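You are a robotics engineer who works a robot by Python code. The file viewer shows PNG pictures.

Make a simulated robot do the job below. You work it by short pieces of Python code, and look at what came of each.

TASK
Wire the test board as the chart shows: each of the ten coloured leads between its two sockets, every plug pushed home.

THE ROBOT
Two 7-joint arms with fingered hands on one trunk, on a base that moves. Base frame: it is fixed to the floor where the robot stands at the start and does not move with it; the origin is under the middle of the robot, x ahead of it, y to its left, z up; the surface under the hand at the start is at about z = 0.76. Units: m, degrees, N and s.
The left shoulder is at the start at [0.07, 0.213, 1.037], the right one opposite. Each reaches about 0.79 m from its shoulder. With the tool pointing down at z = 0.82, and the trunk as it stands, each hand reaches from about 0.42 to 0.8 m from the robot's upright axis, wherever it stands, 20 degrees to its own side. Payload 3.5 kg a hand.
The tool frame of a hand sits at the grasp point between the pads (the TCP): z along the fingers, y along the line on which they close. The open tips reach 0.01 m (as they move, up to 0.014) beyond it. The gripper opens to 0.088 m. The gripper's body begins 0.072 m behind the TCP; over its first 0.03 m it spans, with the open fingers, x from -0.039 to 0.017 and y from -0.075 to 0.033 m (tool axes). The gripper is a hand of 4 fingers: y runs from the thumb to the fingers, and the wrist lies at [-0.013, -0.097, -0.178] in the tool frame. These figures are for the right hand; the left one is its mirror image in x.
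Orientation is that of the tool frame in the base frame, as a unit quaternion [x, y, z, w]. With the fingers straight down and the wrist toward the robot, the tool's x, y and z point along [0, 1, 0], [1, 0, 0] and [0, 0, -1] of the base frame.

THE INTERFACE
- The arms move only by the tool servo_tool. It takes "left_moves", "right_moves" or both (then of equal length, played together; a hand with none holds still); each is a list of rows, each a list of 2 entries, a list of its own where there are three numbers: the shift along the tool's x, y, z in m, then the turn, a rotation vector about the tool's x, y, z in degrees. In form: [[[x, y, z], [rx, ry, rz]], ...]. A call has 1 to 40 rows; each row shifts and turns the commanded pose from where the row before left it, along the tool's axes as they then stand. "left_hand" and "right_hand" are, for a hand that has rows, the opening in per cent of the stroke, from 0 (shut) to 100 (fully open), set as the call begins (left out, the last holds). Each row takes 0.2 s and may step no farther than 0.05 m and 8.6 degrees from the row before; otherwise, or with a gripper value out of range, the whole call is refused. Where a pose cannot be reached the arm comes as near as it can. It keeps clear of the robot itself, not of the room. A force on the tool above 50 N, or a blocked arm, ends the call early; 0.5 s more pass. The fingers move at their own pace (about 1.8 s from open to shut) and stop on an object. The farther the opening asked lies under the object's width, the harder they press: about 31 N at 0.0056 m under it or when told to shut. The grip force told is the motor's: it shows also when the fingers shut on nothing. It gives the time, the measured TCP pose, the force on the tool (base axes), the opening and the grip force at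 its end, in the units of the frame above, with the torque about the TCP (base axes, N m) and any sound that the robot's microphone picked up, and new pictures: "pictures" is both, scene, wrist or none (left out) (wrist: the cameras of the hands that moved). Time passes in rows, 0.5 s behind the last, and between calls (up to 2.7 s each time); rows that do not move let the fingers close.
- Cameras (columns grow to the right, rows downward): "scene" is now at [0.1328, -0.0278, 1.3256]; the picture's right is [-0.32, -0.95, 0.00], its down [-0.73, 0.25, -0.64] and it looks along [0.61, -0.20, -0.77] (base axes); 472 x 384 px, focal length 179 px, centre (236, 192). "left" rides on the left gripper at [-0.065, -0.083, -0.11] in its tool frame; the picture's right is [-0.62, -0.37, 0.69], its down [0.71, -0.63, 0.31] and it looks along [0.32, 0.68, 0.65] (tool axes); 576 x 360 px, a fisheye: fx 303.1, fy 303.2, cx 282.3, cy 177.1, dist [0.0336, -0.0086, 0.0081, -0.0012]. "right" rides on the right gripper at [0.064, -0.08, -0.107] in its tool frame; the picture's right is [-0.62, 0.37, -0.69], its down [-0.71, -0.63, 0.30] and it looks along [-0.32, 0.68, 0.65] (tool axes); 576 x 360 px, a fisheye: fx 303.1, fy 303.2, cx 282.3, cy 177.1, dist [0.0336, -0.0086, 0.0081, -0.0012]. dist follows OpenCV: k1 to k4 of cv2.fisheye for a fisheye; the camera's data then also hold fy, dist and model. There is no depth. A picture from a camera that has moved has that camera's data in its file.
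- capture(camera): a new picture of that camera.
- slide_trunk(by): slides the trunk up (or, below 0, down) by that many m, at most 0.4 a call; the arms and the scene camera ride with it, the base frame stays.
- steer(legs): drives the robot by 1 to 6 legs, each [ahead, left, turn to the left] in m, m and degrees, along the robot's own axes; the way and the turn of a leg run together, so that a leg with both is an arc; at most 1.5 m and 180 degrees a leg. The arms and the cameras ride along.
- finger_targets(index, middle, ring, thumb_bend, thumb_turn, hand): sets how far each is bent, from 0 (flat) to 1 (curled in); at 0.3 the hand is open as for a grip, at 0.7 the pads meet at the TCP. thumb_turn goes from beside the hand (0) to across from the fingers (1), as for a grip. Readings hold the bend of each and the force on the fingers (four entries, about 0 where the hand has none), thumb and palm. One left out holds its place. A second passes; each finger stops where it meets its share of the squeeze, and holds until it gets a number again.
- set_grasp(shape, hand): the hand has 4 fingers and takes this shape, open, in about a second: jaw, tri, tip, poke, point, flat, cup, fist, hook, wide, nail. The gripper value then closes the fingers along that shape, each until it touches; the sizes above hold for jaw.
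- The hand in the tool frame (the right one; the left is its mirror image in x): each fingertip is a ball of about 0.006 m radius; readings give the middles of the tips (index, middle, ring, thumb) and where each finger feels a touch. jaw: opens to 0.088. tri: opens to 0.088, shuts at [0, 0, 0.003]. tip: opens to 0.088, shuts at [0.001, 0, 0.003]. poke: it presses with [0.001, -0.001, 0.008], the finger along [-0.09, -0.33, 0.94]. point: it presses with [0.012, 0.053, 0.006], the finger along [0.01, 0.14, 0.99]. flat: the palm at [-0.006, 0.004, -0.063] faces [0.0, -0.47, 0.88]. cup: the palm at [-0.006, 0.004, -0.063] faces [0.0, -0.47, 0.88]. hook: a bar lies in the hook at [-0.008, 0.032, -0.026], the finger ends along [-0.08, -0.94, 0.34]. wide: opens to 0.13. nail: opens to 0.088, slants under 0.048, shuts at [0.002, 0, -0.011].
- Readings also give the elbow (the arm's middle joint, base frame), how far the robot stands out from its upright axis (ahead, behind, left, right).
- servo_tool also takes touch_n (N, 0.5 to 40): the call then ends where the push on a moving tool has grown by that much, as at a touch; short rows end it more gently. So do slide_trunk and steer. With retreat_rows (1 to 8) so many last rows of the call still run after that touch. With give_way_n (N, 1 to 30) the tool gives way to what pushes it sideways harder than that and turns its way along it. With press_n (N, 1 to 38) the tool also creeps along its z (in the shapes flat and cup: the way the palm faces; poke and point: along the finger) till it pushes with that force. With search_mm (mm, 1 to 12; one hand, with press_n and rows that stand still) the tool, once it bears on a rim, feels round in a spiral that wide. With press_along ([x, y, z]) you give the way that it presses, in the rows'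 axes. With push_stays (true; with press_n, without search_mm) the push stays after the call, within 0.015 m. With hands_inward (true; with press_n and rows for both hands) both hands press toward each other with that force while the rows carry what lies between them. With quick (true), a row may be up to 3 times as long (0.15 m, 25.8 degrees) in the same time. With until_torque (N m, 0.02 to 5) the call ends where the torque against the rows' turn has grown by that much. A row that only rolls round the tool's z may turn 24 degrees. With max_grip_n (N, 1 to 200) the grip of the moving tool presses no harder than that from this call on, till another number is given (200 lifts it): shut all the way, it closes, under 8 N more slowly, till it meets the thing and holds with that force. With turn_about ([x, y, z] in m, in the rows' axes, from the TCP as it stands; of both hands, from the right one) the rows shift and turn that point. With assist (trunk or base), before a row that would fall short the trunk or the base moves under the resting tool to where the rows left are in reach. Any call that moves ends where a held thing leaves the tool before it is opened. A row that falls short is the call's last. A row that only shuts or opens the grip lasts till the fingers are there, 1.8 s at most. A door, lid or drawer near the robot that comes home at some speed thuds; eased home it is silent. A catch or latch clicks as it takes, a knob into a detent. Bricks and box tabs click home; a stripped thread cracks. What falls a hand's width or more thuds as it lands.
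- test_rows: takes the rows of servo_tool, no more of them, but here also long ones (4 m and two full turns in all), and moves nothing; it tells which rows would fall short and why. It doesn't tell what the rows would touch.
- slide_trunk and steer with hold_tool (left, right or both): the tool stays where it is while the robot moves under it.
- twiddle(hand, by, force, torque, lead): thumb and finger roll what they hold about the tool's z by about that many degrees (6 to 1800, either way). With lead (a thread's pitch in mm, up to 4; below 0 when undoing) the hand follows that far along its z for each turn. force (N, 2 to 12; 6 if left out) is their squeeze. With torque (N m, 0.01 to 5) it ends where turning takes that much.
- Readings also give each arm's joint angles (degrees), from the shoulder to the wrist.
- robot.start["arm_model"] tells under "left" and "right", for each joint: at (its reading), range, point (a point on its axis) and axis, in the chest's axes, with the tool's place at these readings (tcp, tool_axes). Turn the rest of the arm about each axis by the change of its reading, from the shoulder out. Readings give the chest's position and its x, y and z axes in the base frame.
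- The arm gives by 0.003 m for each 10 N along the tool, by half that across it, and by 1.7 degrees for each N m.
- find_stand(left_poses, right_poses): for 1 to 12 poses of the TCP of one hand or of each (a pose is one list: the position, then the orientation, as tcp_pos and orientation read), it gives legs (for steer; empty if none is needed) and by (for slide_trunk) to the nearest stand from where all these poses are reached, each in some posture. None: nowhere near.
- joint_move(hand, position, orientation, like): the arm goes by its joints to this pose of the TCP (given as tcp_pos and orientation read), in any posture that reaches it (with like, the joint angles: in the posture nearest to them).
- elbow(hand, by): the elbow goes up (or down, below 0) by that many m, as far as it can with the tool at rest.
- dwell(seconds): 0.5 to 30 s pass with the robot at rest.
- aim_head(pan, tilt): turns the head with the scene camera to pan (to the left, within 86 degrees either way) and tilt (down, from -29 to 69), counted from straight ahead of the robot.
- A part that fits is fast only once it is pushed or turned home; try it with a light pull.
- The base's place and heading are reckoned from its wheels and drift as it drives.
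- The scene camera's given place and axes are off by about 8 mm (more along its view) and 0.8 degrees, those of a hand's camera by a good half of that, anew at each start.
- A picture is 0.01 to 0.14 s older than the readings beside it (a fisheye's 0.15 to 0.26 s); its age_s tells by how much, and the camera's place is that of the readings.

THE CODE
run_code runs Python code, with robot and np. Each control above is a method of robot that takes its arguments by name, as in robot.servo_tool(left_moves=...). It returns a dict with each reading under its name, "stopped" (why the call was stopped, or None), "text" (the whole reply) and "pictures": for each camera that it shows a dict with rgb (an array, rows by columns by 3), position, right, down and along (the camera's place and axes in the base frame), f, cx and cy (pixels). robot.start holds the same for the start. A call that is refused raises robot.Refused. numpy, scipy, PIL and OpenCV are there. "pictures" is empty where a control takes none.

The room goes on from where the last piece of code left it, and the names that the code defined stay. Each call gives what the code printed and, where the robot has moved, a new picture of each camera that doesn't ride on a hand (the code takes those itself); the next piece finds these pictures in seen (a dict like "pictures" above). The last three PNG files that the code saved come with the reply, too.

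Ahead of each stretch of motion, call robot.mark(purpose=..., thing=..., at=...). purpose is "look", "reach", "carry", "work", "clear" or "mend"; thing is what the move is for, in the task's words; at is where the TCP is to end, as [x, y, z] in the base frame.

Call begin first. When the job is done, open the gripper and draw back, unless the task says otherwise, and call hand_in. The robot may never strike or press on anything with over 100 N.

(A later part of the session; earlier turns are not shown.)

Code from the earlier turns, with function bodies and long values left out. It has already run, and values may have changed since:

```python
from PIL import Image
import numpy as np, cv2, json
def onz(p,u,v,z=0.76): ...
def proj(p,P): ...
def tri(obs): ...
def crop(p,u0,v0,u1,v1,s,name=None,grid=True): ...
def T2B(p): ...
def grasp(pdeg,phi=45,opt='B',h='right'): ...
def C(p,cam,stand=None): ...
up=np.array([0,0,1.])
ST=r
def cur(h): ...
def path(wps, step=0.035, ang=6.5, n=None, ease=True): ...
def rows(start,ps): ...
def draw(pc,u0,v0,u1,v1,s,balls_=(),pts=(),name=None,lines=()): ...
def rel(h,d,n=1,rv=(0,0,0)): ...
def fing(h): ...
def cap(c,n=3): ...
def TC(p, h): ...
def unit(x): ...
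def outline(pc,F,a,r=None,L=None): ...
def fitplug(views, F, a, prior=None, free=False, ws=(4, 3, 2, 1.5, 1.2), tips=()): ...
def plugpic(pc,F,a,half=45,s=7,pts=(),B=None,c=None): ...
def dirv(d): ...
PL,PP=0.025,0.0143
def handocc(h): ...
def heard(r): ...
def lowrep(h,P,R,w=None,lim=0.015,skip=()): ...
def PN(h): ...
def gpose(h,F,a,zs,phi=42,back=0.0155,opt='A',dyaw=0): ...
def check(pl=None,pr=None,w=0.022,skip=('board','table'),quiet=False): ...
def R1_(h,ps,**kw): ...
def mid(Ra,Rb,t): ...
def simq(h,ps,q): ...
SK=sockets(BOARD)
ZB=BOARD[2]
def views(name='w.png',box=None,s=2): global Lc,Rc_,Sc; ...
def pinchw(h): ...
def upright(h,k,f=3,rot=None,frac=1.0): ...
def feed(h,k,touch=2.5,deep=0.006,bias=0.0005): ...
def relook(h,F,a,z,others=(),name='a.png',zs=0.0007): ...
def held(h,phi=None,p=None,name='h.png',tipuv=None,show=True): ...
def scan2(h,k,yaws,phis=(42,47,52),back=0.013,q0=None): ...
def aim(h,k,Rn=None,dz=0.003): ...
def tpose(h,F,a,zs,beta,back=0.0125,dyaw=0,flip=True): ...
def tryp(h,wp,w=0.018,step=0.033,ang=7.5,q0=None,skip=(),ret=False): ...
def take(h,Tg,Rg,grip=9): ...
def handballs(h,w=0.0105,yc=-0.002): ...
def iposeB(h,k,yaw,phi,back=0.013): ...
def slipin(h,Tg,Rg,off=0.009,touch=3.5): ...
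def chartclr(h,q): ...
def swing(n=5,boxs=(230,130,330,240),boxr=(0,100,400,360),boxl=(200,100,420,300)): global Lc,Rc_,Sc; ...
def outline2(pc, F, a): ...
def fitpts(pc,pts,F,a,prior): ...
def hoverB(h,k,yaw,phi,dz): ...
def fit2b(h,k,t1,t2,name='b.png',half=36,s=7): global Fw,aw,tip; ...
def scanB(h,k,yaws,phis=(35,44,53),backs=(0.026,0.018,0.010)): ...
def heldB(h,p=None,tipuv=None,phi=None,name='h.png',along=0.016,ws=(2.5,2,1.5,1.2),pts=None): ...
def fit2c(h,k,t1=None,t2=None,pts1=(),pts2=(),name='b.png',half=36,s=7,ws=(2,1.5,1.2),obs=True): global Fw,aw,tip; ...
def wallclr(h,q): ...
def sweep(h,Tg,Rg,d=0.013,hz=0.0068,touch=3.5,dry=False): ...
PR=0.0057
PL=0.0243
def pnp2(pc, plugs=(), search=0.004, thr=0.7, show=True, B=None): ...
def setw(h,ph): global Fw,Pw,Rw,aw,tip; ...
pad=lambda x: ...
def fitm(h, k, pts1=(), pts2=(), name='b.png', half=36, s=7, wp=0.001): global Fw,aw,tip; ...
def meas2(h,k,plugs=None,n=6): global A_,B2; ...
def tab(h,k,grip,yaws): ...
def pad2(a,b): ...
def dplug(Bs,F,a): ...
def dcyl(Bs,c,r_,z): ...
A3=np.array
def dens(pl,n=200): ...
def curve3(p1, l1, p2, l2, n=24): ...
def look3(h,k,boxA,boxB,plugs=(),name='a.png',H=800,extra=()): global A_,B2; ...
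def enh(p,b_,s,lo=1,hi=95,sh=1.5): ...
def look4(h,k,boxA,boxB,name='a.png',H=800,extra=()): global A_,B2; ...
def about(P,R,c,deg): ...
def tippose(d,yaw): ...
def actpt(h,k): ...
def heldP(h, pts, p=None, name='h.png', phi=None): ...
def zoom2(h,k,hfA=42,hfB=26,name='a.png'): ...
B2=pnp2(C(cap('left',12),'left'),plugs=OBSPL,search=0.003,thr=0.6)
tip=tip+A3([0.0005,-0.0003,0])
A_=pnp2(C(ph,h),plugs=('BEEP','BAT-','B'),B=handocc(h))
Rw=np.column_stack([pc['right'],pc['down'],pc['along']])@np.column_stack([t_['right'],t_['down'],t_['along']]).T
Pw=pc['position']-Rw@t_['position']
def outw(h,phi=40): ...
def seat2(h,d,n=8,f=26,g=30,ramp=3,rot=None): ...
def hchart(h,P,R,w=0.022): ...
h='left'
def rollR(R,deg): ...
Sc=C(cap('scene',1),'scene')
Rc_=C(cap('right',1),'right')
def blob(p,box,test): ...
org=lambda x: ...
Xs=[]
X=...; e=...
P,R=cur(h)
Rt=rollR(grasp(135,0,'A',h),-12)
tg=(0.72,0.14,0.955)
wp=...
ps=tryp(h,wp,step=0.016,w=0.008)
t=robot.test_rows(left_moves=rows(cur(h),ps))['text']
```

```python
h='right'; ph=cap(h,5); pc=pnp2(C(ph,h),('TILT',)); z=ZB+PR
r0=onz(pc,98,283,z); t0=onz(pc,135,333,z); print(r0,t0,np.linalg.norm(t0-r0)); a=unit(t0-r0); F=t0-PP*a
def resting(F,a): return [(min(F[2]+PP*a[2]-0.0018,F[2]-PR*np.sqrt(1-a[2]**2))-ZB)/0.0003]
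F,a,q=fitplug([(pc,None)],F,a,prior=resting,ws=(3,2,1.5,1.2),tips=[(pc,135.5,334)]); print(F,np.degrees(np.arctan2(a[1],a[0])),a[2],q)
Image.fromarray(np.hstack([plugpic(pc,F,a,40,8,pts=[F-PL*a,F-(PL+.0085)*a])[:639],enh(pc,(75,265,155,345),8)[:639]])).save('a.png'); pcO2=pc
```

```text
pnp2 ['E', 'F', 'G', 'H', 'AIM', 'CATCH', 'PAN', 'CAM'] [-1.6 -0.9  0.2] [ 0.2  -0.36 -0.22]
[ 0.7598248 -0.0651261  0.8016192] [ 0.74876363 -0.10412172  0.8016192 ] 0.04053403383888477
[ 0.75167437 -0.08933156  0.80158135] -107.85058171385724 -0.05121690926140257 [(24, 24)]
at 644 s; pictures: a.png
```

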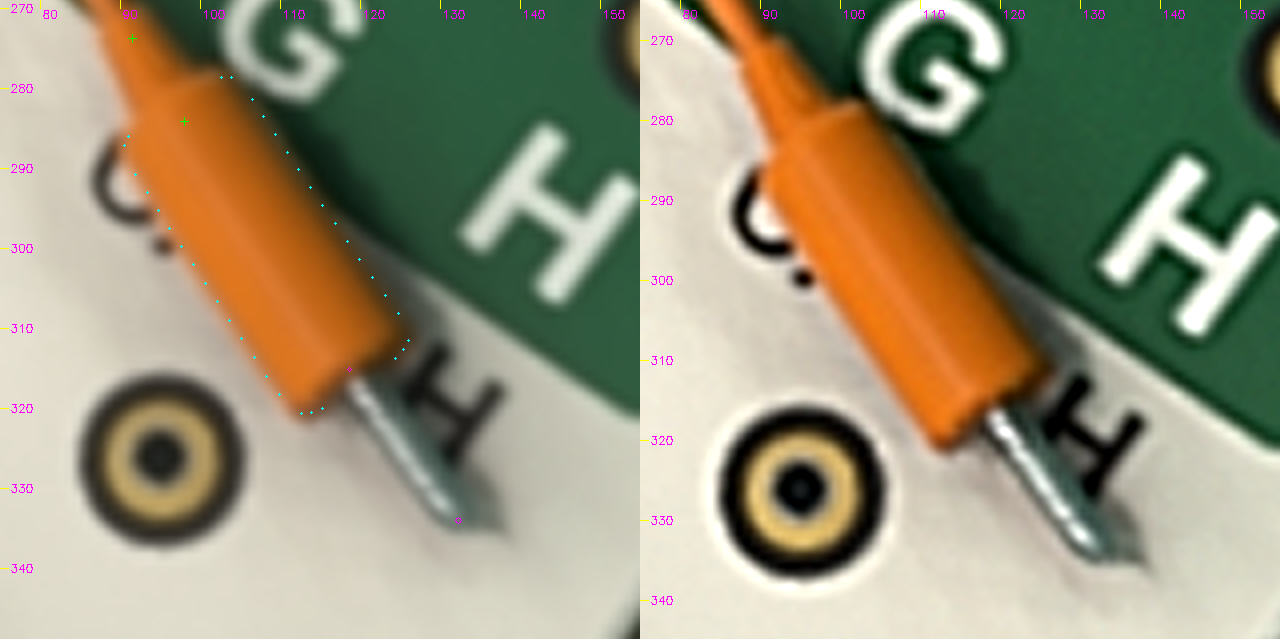

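```python
Tg,Rg=gpose(h,F,a,ZB,phi=12,opt='B'); print(Tg,lowrep(h,Tg,Rg,0.022,lim=0.03))
P,R=cur(h); ps=tryp(h,[(P,R),(A3([0.785,-0.105,0.85]),mid(R,Rg,0.65)),(Tg+0.026*up,Rg)],step=0.014,ang=5.5); check(None,ps+[(Tg,Rg)])
t=robot.test_rows(right_moves=rows(cur(h),ps))['text']; print(t[:50])
if t.startswith('every'):
    robot.mark(purpose='reach',thing='orange plug on the board',at=list(T2B(Tg)))
    r=R1_(h,ps)
    def relook2(h,F,a,others,plugs=(),prior=None,name='a.png',tips=()):
        ph=cap(h,4); pc=pnp2(C(ph,h),plugs); P,R=cur(h); t=TC(ph,h); B_=handocc(h)
        Rw=np.column_stack([pc['right'],pc['down'],pc['along']])@np.column_stack([t['right'],t['down'],t['along']]).T; Pw=pc['position']-Rw@t['position']
        F,a,q=fitplug([(pc,B_)]+[(o,None) for o in others],F,a,prior=prior,ws=(4,3,2,1.5,1.2),tips=tips); print(np.round(F,4),'yaw %.1f'%np.degrees(np.arctan2(a[1],a[0])),'az %.2f'%a[2],q,'pose diff',np.round((Pw-P)*1e3,1))
        Image.fromarray(np.hstack([pc['rgb'],plugpic(pc,F,a,45,4,B=B_,pts=[F-PL*a,F-(PL+.0085)*a])]+[plugpic(o,F,a,45,4) for o in others])).save(name); return F,a,Pw-P,pc
    F2,a2,dP,pc=relook2(h,F,a,[pcO2],('TILT','D','BEEP'),tips=[(pcO2,132,334)])
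```

```text
[ 0.75697521 -0.07939586  0.79201261] {'board': (-0.0, 17), 'sAIM': (0.024, 19), 'sCATCH': (0.017, 17)}
11 rows {} {} end [ 96.  13.  21. 100.  39.  39.   9.] lim [ 64.  36. 126.  41.  45.  76. 143.] dq 11 
right 12 rows; near: {} end q [92. 12. 20. 95. 37. 39.  8.] 
arm gap 0.091
every row is in reach
right fingertips at the last
t 646.3 stopped None base [0.3423, 0.1115, -18.5] chest [0.343, 0.1083, 1.2634]
right T [ 0.7549 -0.0793  0.8184] F [0.1, -1.1, -0.3] w 0.0221 gf 0.1 q [97.0, 12.2, 20.3, 101.4, 39.3, 39.0, 9.9] elbT [ 0.643 -0.082  1.273]
  err right [-2.1  0.1  0.4] [0.1 0.1 0.1]
pnp2 ['E', 'G', 'H', 'AIM', 'CATCH', 'CAM'] [-1.9 -1.1 -3.1] [ 0.34 -0.1  -0.15]
[ 0.7513 -0.0897  0.8018] yaw -109.7 az -0.19 [(14, 13), (28, 28)] pose diff [ 0.1  4.1 -0.2]
at 646 s; pictures: scene, a.png
```

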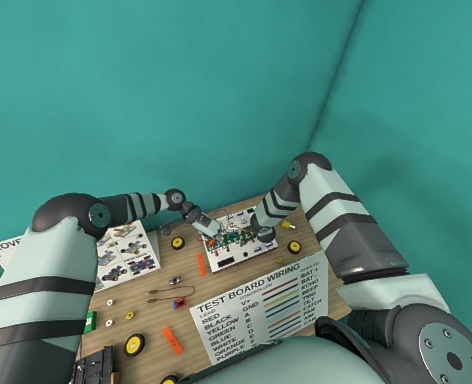

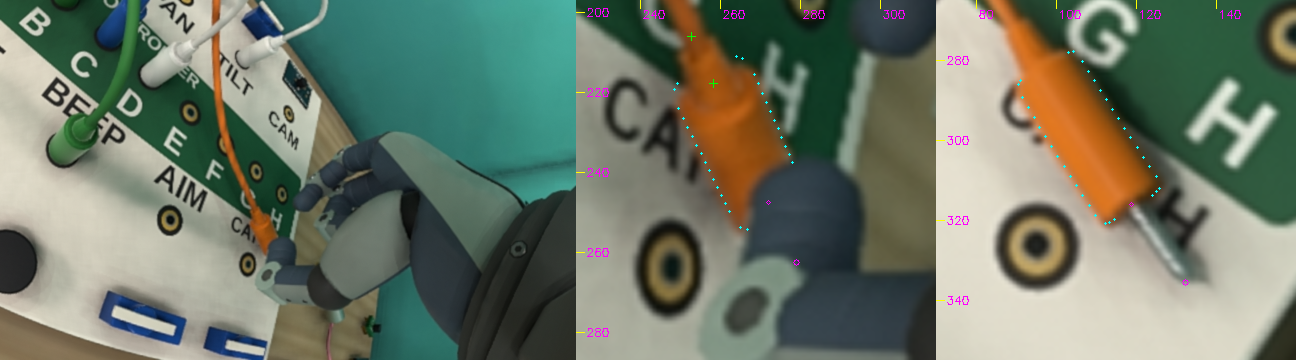

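```python
def takeat(h,F,a,dP,phi=12,back=0.0155,dz=0.0003,grip=8,opt='B',dyaw=0):
    yaw=np.degrees(np.arctan2(a[1],a[0]))+dyaw; Rg=grasp(yaw,phi,opt,h); Tg=F-back*a+dz*up-Rg@PN(h)-dP; P,R=cur(h)
    ps=path([(P,R),(Tg+0.011*up,Rg),(Tg,Rg)],step=0.005,ease=False)+[(Tg,Rg)]
    r=R1_(h,ps,touch_n=2.5); fing(h); e=cur(h)[0]-Tg
    if e[2]>0.003: print('STOPPED HIGH'); return False
    r=R1_(h,[(Tg,Rg)]*3,**{h+'_hand':0},max_grip_n=grip); fing(h); return ST[h+'_grip_width']>0.004
ok=takeat(h,F2,a2,dP*A3([1,0.85,1]))
if ok:
    k='E'; robot.mark(purpose='carry',thing='orange plug to socket E',at=list(T2B(SK[k]+0.01*up)))
    r=R1_(h,rel(h,0.018*up,3)); fing(h); heldB(h,phi=22)
```

```text
t 647.9 stopped None base [0.3423, 0.1115, -18.5] chest [0.3431, 0.1083, 1.2634]
right T [ 0.7573 -0.0829  0.7949] F [0.8, 0.1, 0.3] w 0.0221 gf 0.1 q [92.5, 11.5, 20.2, 96.1, 38.9, 38.5, 10.7] elbT [ 0.645 -0.076  1.248]
  err right [ 0.5  0.8 -0.2] [ 0.1 -0.3 -0.1]
right ff [0.0, 0.0, 0.0, 0.1, 0.1, 0.0] tips [0.0026, 0.0166, -0.01] [0.002, -0.0179, -0.0122] []
t 648.9 stopped None base [0.3423, 0.1115, -18.5] chest [0.3431, 0.1084, 1.2634]
right T [ 0.7576 -0.0836  0.7944] F [-0.1, 0.1, 1.3] w 0.0084 gf 7.7 q [92.7, 11.4, 20.2, 95.8, 39.1, 37.6, 10.3] elbT [ 0.646 -0.079  1.253]
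  err right [ 0.9  0.  -0.7] [-0.2  0.5 -0.2]
right ff [1.0, 0.0, 0.0, 0.1, 1.0, 0.0] tips [0.0033, 0.0083, -0.0104] [0.0014, -0.0146, -0.0108] ['right_touch: [[0.0018, 0.0038, -0.01], -, -, [0.0019, -0.0073, -0.0112]]']
t 650.1 stopped None base [0.3423, 0.1115, -18.5] chest [0.3431, 0.1083, 1.2634]
right T [ 0.7577 -0.0843  0.8135] F [0.5, -0.4, -0.2] w 0.0066 gf 8.0 q [96.1, 12.1, 20.6, 99.3, 40.5, 37.3, 11.1] elbT [ 0.643 -0.083  1.267]
  err right [ 0.1 -0.7  1.1] [0. 0. 0.]
right ff [6.2, 0.1, 0.1, 0.0, 6.6, 0.0] tips [0.0023, 0.0063, -0.01] [0.0018, -0.0125, -0.011] ['right_touch: [[0.0017, 0.0038, -0.0119], -, -, [0.0013, -0.0083, -0.0126]]']
phiB 27.3 skew 0.5 off -1.2 along 13.5 [(14, 14)]
at 650 s; pictures: scene, h.png
```

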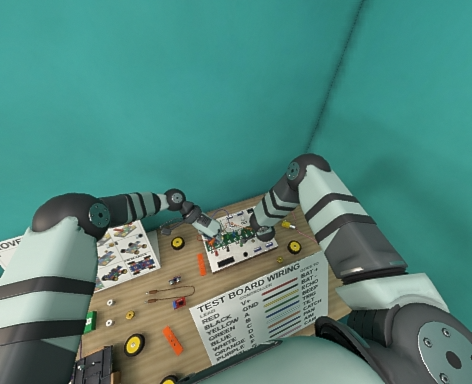

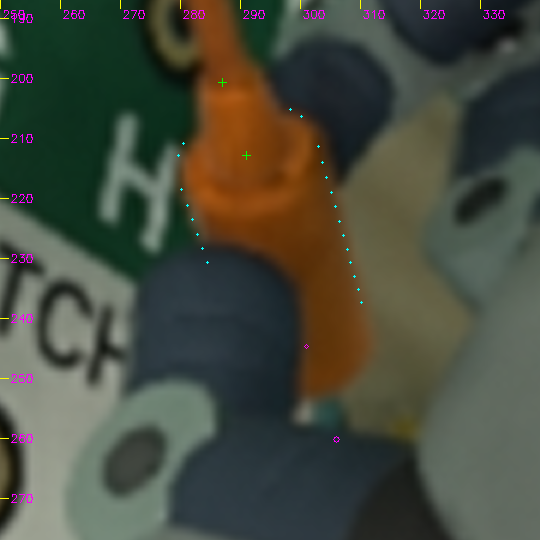

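```python
P,R=cur(h); YAW=108; Ph,Rh=hoverB(h,k,YAW,35,0.009); wp=[(P,R),(A3([0.775,-0.055,0.848]),mid(R,Rh,0.55)),(Ph+0.012*up-0.004*dirv(YAW),Rh),(Ph,Rh)]
ps=tryp(h,wp,step=0.016,ang=6,w=0.008); check(None,ps,w=0.008); t=robot.test_rows(right_moves=rows(cur(h),ps))['text']; print(t[:60], lowrep(h,Ph,Rh,0.008,lim=0.02))
Q,W,bad=simq(h,ps,ST['right_joint angles'])
if t.startswith('every') and W['chart']>0.015:
    r=R1_(h,ps+[ps[-1]]); fing(h); print(chartclr(h,ST['right_joint angles'])); OBSPL=('BAT+','BAT-','BEEP'); meas2(h,k,('C','B','D','BEEP','TILT')); zoom2(h,k); Image.fromarray(np.hstack([A_['rgb'],B2['rgb']])).save('w.png')
```

```text
15 rows {'chart': 0.024} {'D': 0.013} end [ 64.  33.  35.  48. -50. -33. -18.] lim [ 65.  37. 112.  40.  34.  78. 142.] dq 11 
right 15 rows; near: {'chart': 0.024, 'D': 0.013} end q [ 64.  33.  35.  48. -50. -33. -18.] 
arm gap 0.092
every row is in reach
right fingertips at the last pose, as  {'D': (0.013, 24)}
t 653.6 stopped None base [0.3423, 0.1115, -18.5] chest [0.3435, 0.1075, 1.2624]
right T [0.7874 0.0014 0.8228] F [-0.6, 0.4, 0.0] w 0.0065 gf 8.1 q [64.8, 34.2, 34.2, 49.9, -49.4, -32.1, -18.8] elbT [ 0.569 -0.179  1.132]
  err right [-0.7 -3.  -1.5] [-0.  -0.1 -0.1]
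right ff [6.1, 0.0, 0.1, 0.0, 6.3, 0.0] tips [0.0023, 0.0063, -0.01] [0.0018, -0.0125, -0.011] ['right_touch: [[0.0026, 0.004, -0.0114], -, -, [0.0014, -0.0085, -0.0119]]']
(0.026, 8, array([ 0.601, -0.188,  1.078,  0.051]))
pnp2 ['G', 'H'] [-2.  -0.8  1.6] [ 0.02 -0.16 -0.08]
pose diff [-0.5  3.1  0.3]
pnp2 ['E', 'G'] [-0.3  0.2 -0.3] [ 0.14 -0.07  0.24]
tip rel socket mm [-1.2  0.2  7.7] axis [ 0.052 -0.123 -0.991]
at 654 s; pictures: scene, b.png, a.png, w.png
```

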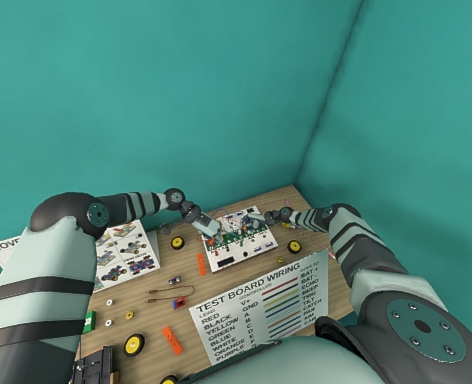

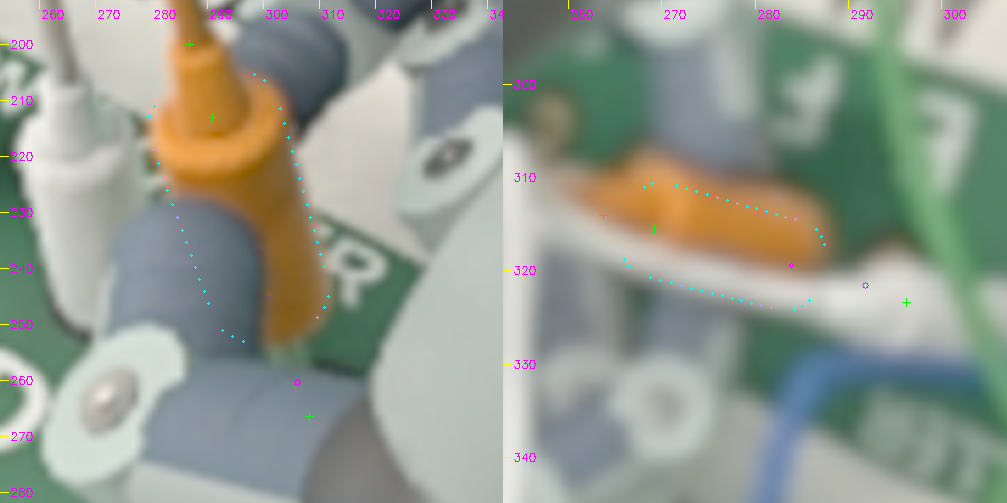

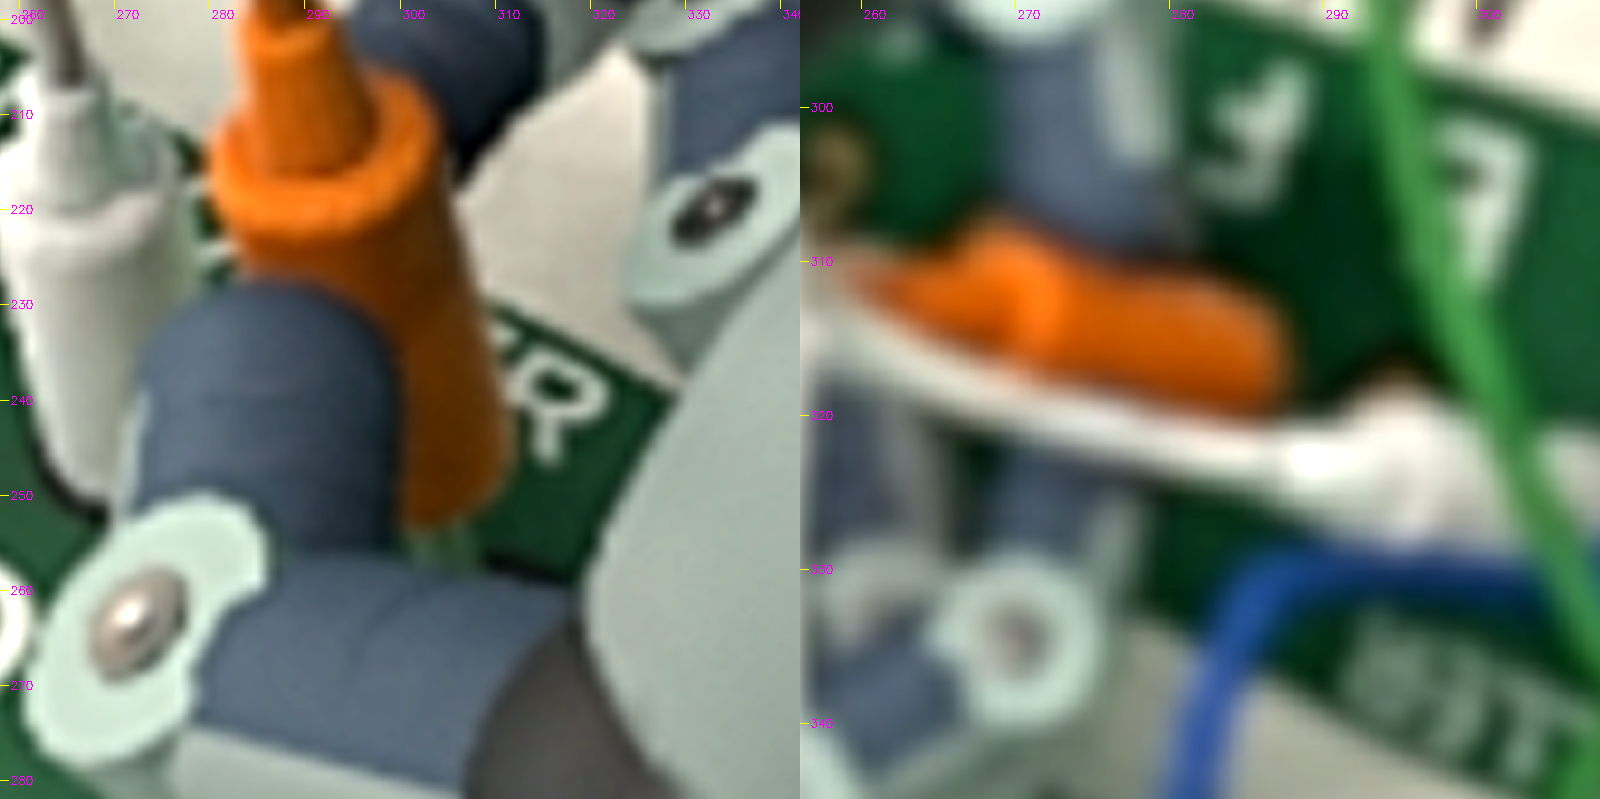

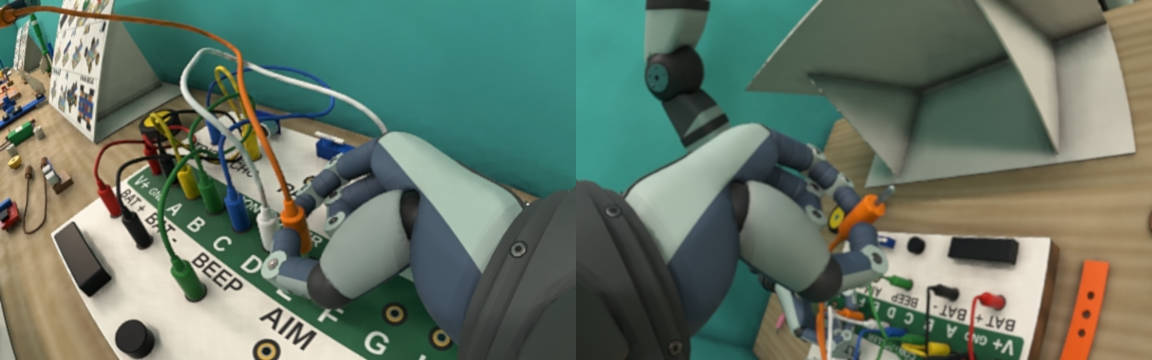

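```python
fitm(h,k,[(-PL,(291.7,214.2)),(-PL-0.0085,(288.3,201)),(0.0,(301.6,245.5)),(0.009,(304.5,256))],[],wp=0.0008)
robot.mark(purpose='work',thing='push the orange plug into socket E',at=list(T2B(SK[k]+0.008*up)))
r=R1_(h,aim(h,k),touch_n=3); fing(h); OBSPL=('BAT+','BAT-','BEEP'); meas2(h,k,('C','B','D','BEEP','TILT'))
```

```text
tip [-1.   0.4  6. ] axis [ 0.038 -0.124 -0.992] res [ 0.2 -0.2 -0.3  0.1 -0.2  0.3 -0.1 -0.1] phi 27.5 skew -0.3 along 15.3 pinch off [ 1.1 -0.9  0.2]
t 655.0 stopped None base [0.3423, 0.1115, -18.5] chest [0.3435, 0.1074, 1.2624]
right T [0.7877 0.0024 0.8213] F [0.4, 0.3, 0.3] w 0.0065 gf 7.3 q [64.0, 33.8, 35.1, 48.2, -49.5, -33.3, -18.4] elbT [ 0.57  -0.178  1.13 ]
  err right [-0.8  1.6  1.5] [ 0.2 -0.   0.5]
right ff [6.1, 0.1, 0.1, 0.0, 6.3, 0.0] tips [0.0023, 0.0063, -0.01] [0.0018, -0.0125, -0.011] ['right_touch: [[0.0023, 0.0041, -0.0119], -, -, [0.0024, -0.0083, -0.0121]]']
pnp2 ['G', 'H'] [-1.1 -0.   1.1] [-0.01 -0.08 -0.03]
pose diff [0.  2.2 0.2]
pnp2 ['E', 'AIM'] [0.1 0.5 0.9] [0.   0.11 0.24]
tip rel socket mm [-0.1  0.6  4.3] axis [ 0.038 -0.123 -0.992]
at 655 s; pictures: scene, b.png
```

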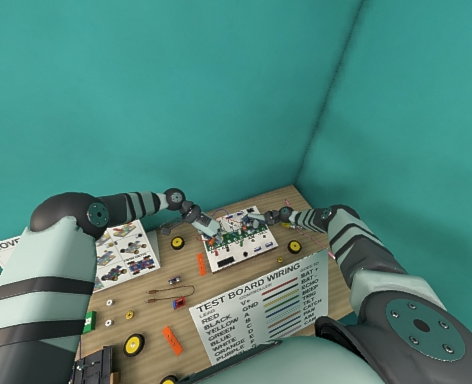

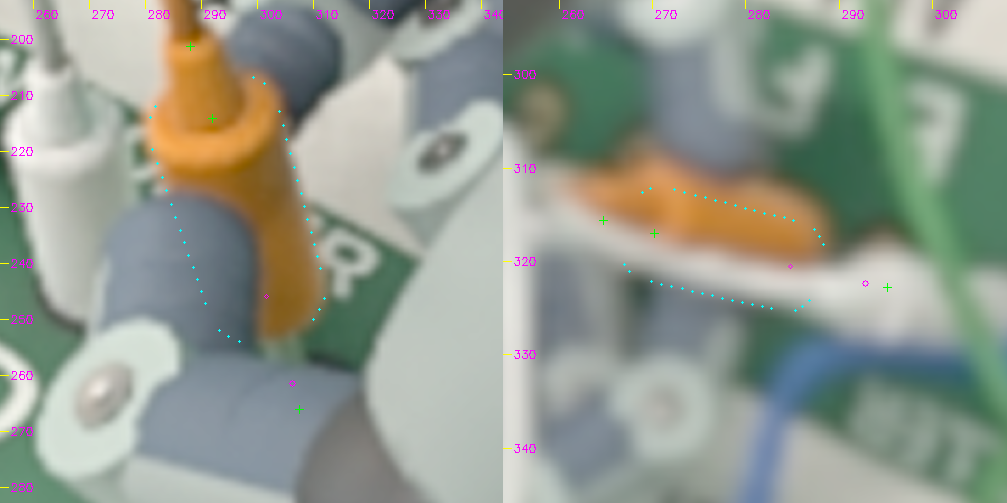

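```python
pts=[]
for n_ in ('D','C','B','BEEP'):
    X,_=outline(B2,SK[n_]+0.001*up,A3([0,0,-1.])); pts+=list(X[::2])
pts+=[SK[n_] for n_ in ('F','G','H','AIM','PAN','CAM','E')]
t_=np.array(ST['right_fingertips']); bl=[np.r_[Pw+Rw@t_[i],0.006] for i in (0,3)]
draw(B2,245,275,345,360,10,pts=pts,balls_=bl,name='a.png');
```

```text
at 655 s; pictures: a.png
```

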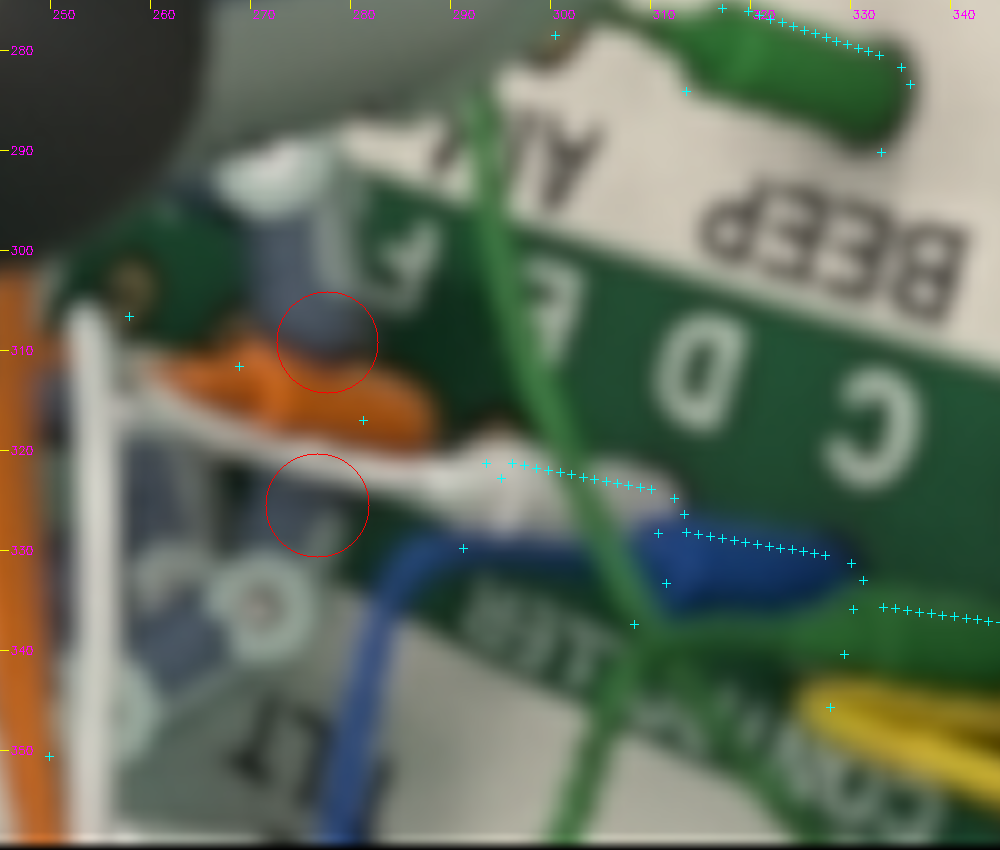

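```python
tip=tip+A3([-0.0006,0,0]); feed(h,k,touch=2); meas2(h,k,('C','B','D','BEEP','TILT')); zoom2(h,k)
```

```text
t 657.8 stopped stopped in row 11 (right hand): the force on the tool changed by as much as was asked; the commanded pose now lies on the row's line, as far along as the tool got base [0.3423, 0.1115, -18.5] chest [0.3434, 0.1073, 1.2624]
right T [0.7894 0.0036 0.8158] F [-0.4, 0.4, 1.2] w 0.0062 gf 7.7 q [61.5, 32.7, 37.4, 44.5, -49.4, -34.9, -17.8] elbT [ 0.568 -0.169  1.12 ]
  err right [1.  1.8 4.8] [0. 0. 0.]
tip rel socket mm [ 1.1  1.8 -1.2] F [-0.4, 0.4, 1.2]
right ff [6.1, 0.1, 0.0, 0.1, 7.0, 0.1] tips [0.0023, 0.0063, -0.01] [0.0026, -0.0117, -0.0123] ['right_touch: [[0.0033, 0.0041, -0.0106], -, -, [0.0017, -0.0082, -0.0119]]']
pnp2 ['G', 'H'] [-0.9 -0.5  1.6] [-0.01 -0.07 -0.06]
pose diff [ 0.6  2.1 -0.9]
pnp2 ['E', 'G'] [-0.8  0.9  0.7] [-0.11  0.01 -0.02]
tip rel socket mm [ 2.2  1.6 -2.2] axis [ 0.038 -0.123 -0.992]
at 658 s; pictures: scene, b.png, a.png
```

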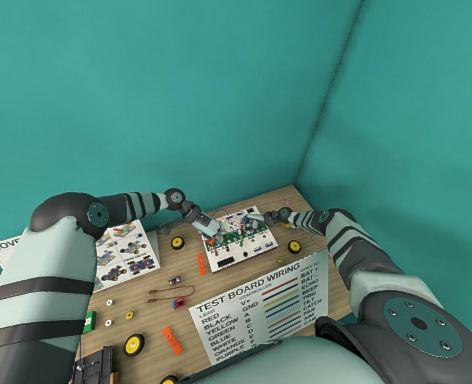

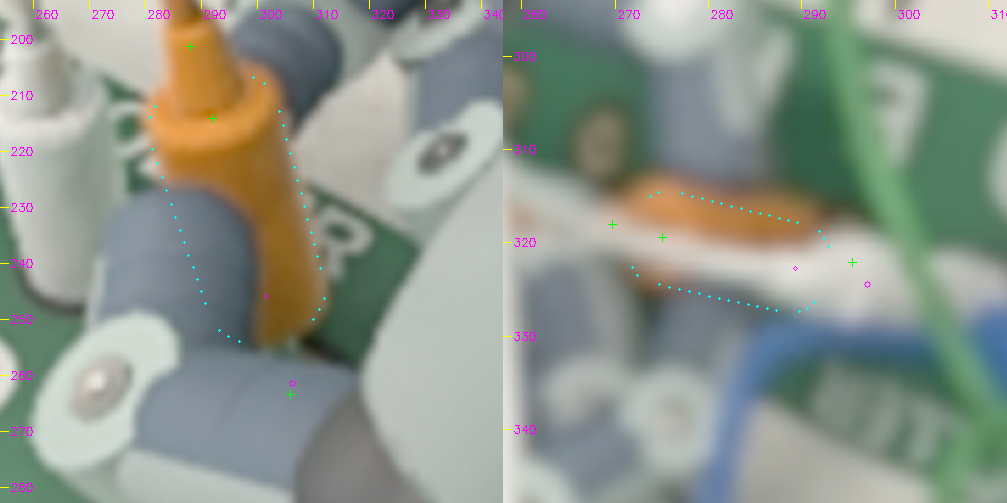

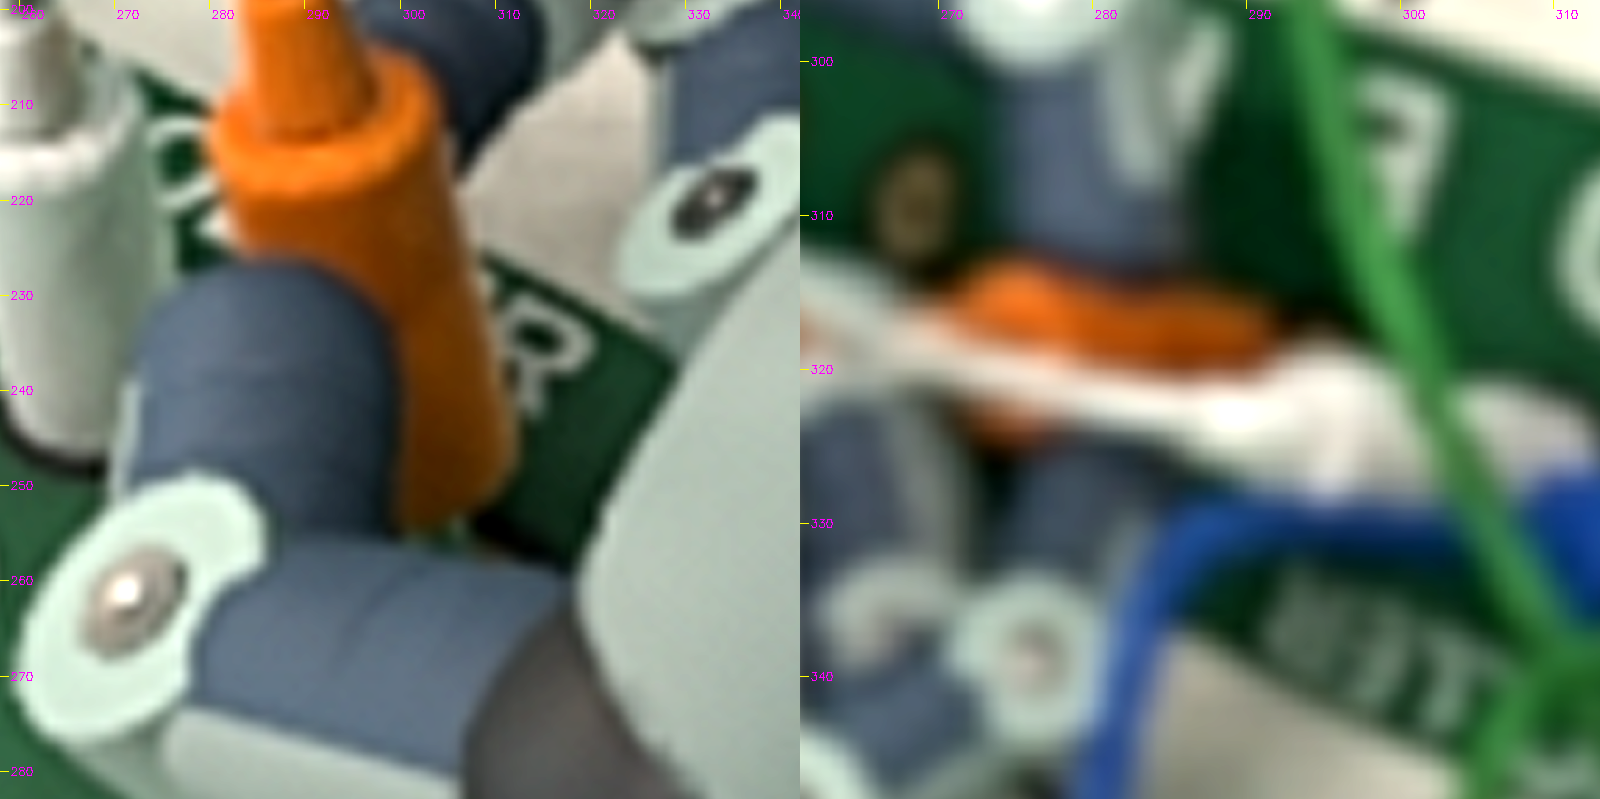

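```python
r=upright(h,k,f=3,rot=grasp(YAW,44,'A',h)); meas2(h,k,('C','B','D','BEEP','TILT')); print('pinch',np.round((pinchw(h)-SK[k])*1e3,1),'outw',outw(h)); S=SK[k]
def vert(name='a.png',box=(250,170,340,270)):
    S=SK[k]; Image.fromarray(np.hstack([draw(A_,*box,8,pts=[S+x*up for x in (0,0.0243,0.028,0.032,0.036,0.040)]),enh(A_,box,8)])).save(name)
vert()
```

```text
pinch offset mm [-1.1 -5.3  0. ] height 27.1 by touch [ -0.2  -6.5 -27.4]
t 659.7 stopped None base [0.3423, 0.1115, -18.5] chest [0.3435, 0.1076, 1.2624]
right T [ 0.7882 -0.0035  0.8114] F [-0.1, 1.3, 1.4] w 0.007 gf 3.3 q [74.9, 32.9, 22.3, 61.7, -43.6, -19.5, -27.6] elbT [ 0.586 -0.18   1.17 ]
  err right [-0.7 -0.2 -2.8] [-0.1 -0.3 -0.1]
right ff [4.9, 0.0, 0.1, 0.0, 4.6, 0.0] tips [0.0018, 0.0063, -0.011] [0.0019, -0.0116, -0.0117] ['right_touch: [[0.0021, 0.0032, -0.0096], -, -, [0.0024, -0.0079, -0.0122]]']
[] mean F (T) [0.1 0.4 2.2]
pnp2 ['G', 'H', 'AIM'] [-1.2 -0.9  0.7] [ 0.06 -0.08 -0.17]
pose diff [ 0.4  2.2 -0.2]
pnp2 ['E'] [-0.6  0.3  0.5] [ 0.08 -0.02  0.1 ]
tip rel socket mm [ 2.  -9.1 -2.9] axis [ 0.1   -0.305 -0.947]
pinch [-1.9  0.9 24.8] outw [ 0.6 -0. ]
at 660 s; pictures: scene, b.png, a.png
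```

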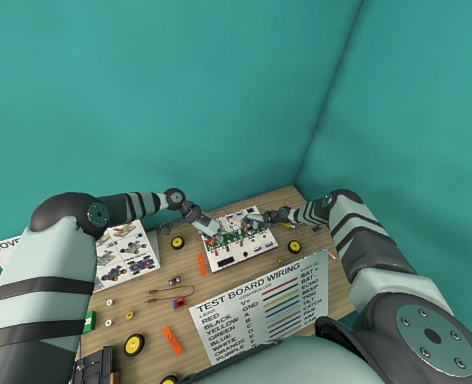

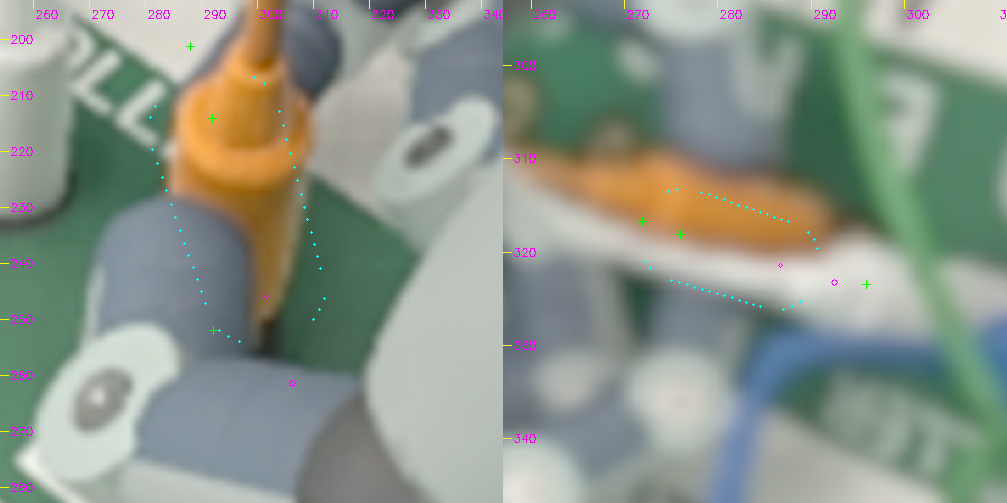

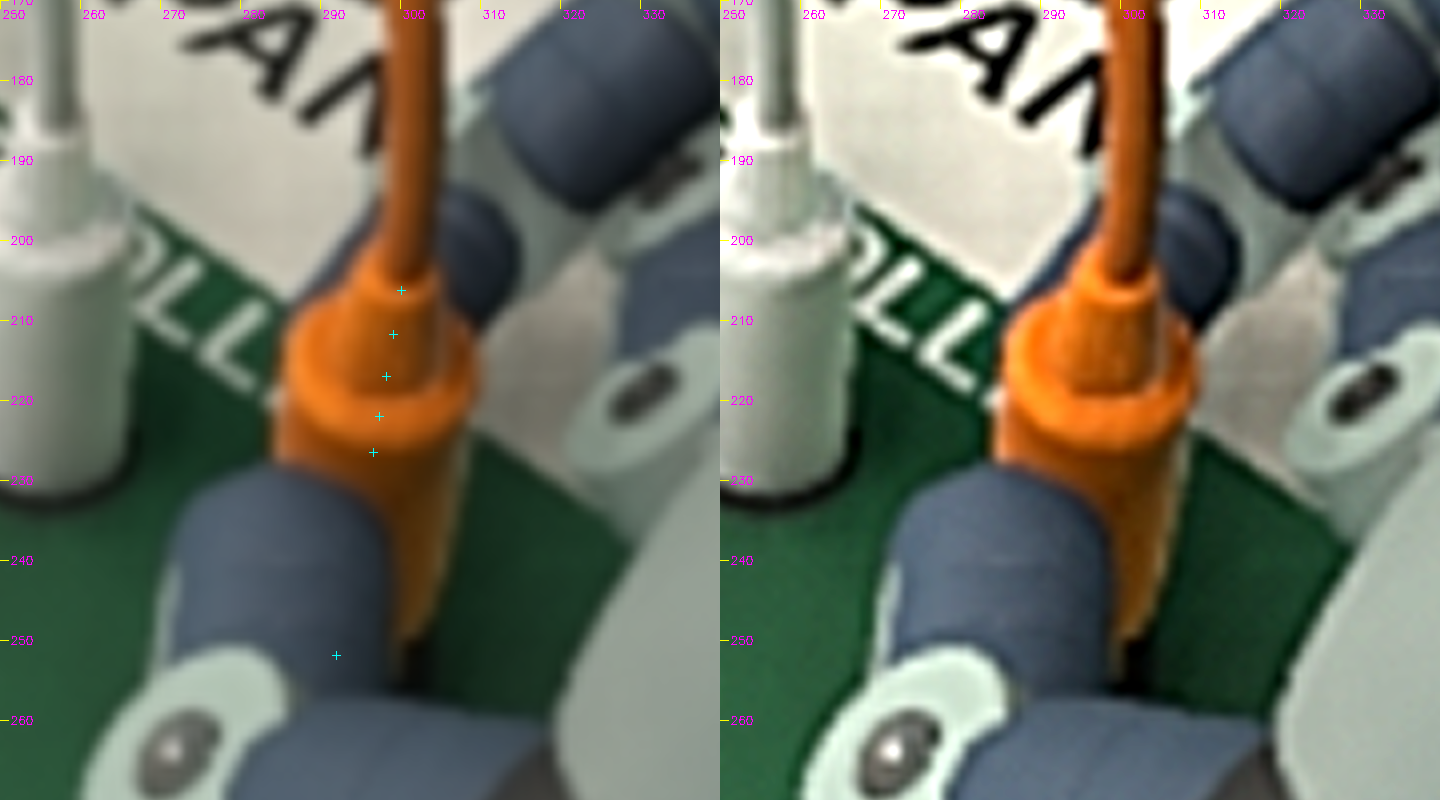

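```python
def tipmid(h):
    t=np.array(ST[h+'_fingertips']); m=Pw+Rw@((t[0]+t[3])/2)-SK[k]; f=dirv(YAW); return np.round(np.array([m@f,m@dirv(YAW+90),m[2]])*1e3,1)
print('tip mid fwd,left,up',tipmid(h))
# where the rear face shows for a given offset
for off in (0,0.001,0.002,0.003,0.004): print(off,np.round(proj(A_,S+0.033*up+off*dirv(YAW)),1))
```

```text
tip mid fwd,left,up [ 1.1  1.7 24.8]
0 [298.5 215.7]
0.001 [296.5 215. ]
0.002 [294.6 214.3]
0.003 [292.7 213.6]
0.004 [290.7 213. ]
at 660 s; pictures: none, as the robot has not moved
```

```python
r=seat2(h,-0.0022*dirv(YAW),n=8,f=25,g=30,ramp=2,rot=grasp(YAW,40,'A',h)); meas2(h,k,('C','B','D','BEEP','TILT')); print(tipmid(h)); vert()
```

```text
t 661.8 stopped None base [0.3423, 0.1115, -18.5] chest [0.3406, 0.1132, 1.2615]
right T [0.7901 0.0016 0.7935] F [-3.9, 13.2, 23.7] w 0.0 gf 29.7 q [73.2, 30.3, 21.6, 59.3, -42.0, -16.2, -29.7] elbT [ 0.589 -0.165  1.161]
  err right [  1.1   7.8 -17.5] [-0.4 -1.1  0.3]
right ff [0.1, 0.1, 17.0, 0.0, 0.0, 0.0] tips [0.0042, 0.001, -0.0113] [0.0042, -0.0058, -0.0116] ['right_touch: [-, -, [-0.0281, 0.013, -0.0259], -]']
[] moved mm [  1.9   5.1 -17.9] F (T) [-7.4 11.6 23.7] outw None
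pnp2 ['G', 'H', 'AIM', 'PAN'] [-1.8 -0.8  0.6] [ 0.19 -0.15 -0.16]
pose diff [-0.5  2.1 -0.1]
pnp2 ['E'] [-0.   0.2  0.5] [0.07 0.03 0.03]
tip rel socket mm [  3.8  -5.3 -19.4] axis [ 0.138 -0.369 -0.919]
[ 8.1 -0.9  8.9]
at 662 s; pictures: scene, b.png, a.png
```

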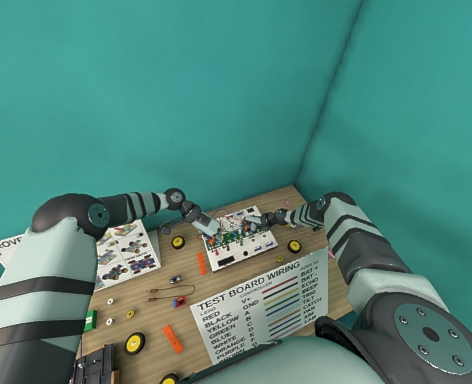

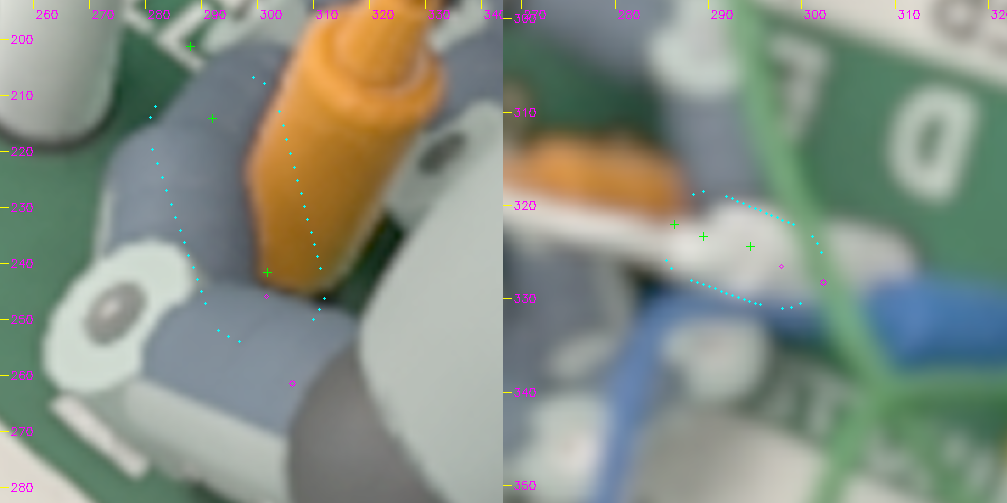

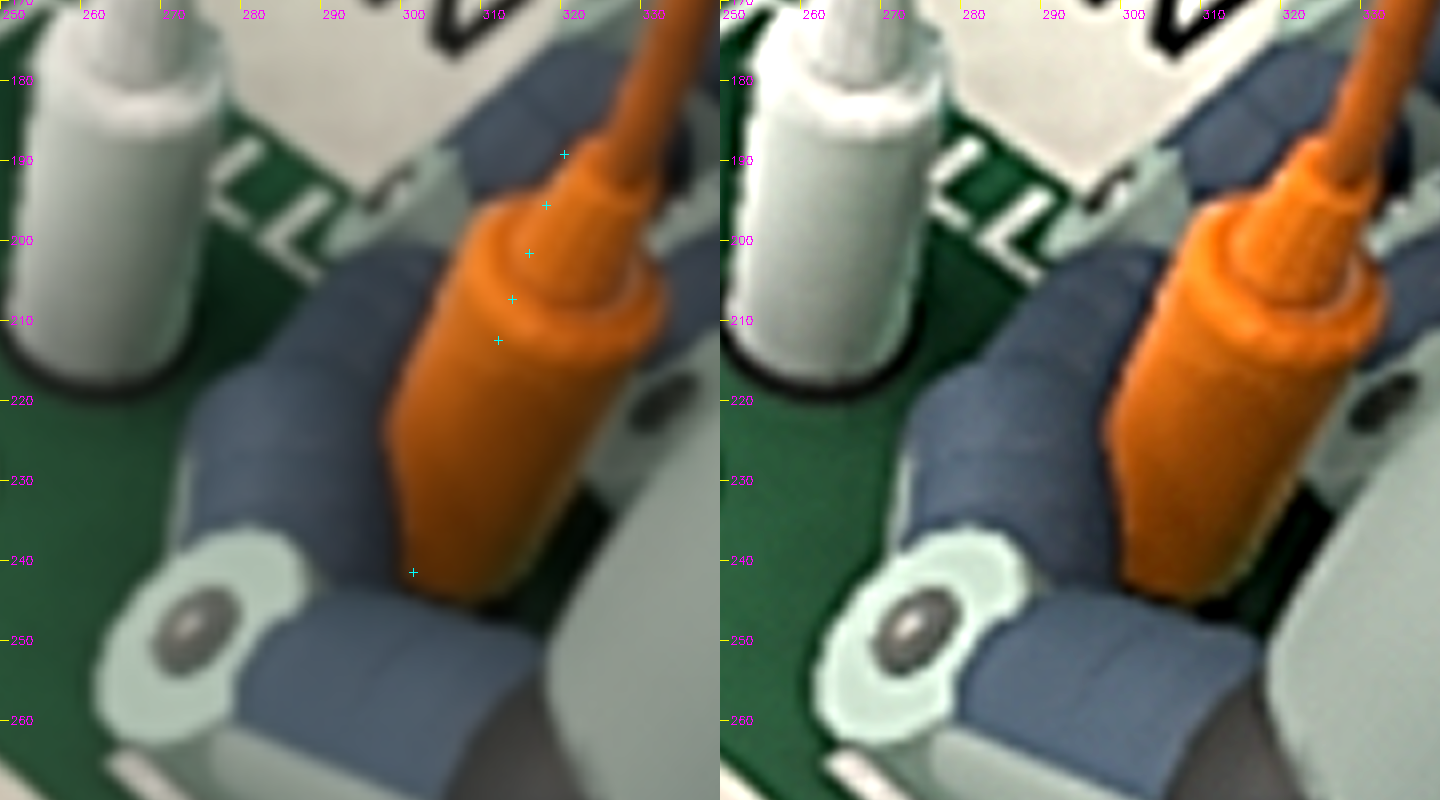

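```python
robot.mark(purpose='mend',thing='re-pinch the orange plug in E',at=list(T2B(SK[k]+0.01*up)))
P,R=cur(h); dP=Pw-P
Rn=grasp(YAW,41,'A',h); c=SK[k]+0.021*up-0.0026*dirv(YAW); Pn=c-Rn@PN(h)-dP
print(np.round((Pn-P)*1e3,1))
r=R1_(h,[(P+0.001*up,R),(P+0.006*up,R),(P+0.011*up,R),(P+0.012*up,R)],right_hand=22); fing(h)
P,R=cur(h); r=R1_(h,path([(P,R),(Pn,Rn)],n=3)+[(Pn,Rn)]); fing(h)
meas2(h,k,('C','B','D','BEEP','TILT')); print('pinch',np.round((Pw+Rw@PN(h)-SK[k])*1e3,1),tipmid(h)); vert()
```

```text
[ 1.4 -9.3 14. ]
t 663.7 stopped None base [0.3424, 0.1114, -18.5] chest [0.342, 0.1094, 1.2613]
right T [ 0.7904 -0.0075  0.7977] F [-2.5, 0.3, 5.0] w 0.0203 gf 0.0 q [75.0, 31.2, 20.4, 61.5, -41.6, -16.2, -29.7] elbT [ 0.592 -0.17   1.171]
  err right [ 0.3 -9.2 -7.8] [-0.1  0.9 -0.5]
right ff [0.0, 0.0, 4.9, 0.0, 0.1, 0.1] tips [0.0018, 0.0159, -0.0102] [0.0022, -0.0168, -0.0121] ['right_touch: [-, -, [-0.0302, 0.0253, -0.0243], -]']
t 664.9 stopped None base [0.3423, 0.1115, -18.5] chest [0.343, 0.1082, 1.2609]
right T [ 0.7907 -0.0065  0.805 ] F [-0.1, 0.0, 0.2] w 0.0203 gf 0.0 q [75.7, 32.0, 20.8, 61.9, -42.2, -17.9, -28.4] elbT [ 0.59  -0.174  1.173]
  err right [-0.8  1.2 -2.5] [0.4 0.5 0. ]
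right ff [0.0, 0.0, 0.0, 0.1, 0.1, 0.0] tips [0.0018, 0.0159, -0.0102] [0.0022, -0.0168, -0.0121] []
pnp2 ['G', 'H', 'AIM'] [-1.2 -0.5  0.9] [ 0.06 -0.06 -0.19]
pose diff [-0.5  1.7 -0.1]
pnp2 ['F', 'H'] [0.8 2.  0.1] [0.32 0.61 0.17]
tip rel socket mm [  3.7 -13.3  -8.5] axis [ 0.104 -0.345 -0.933]
pinch [ 0.  -1.7 18.5] [-2.  -1.1 18.6]
at 665 s; pictures: scene, b.png, a.png
```

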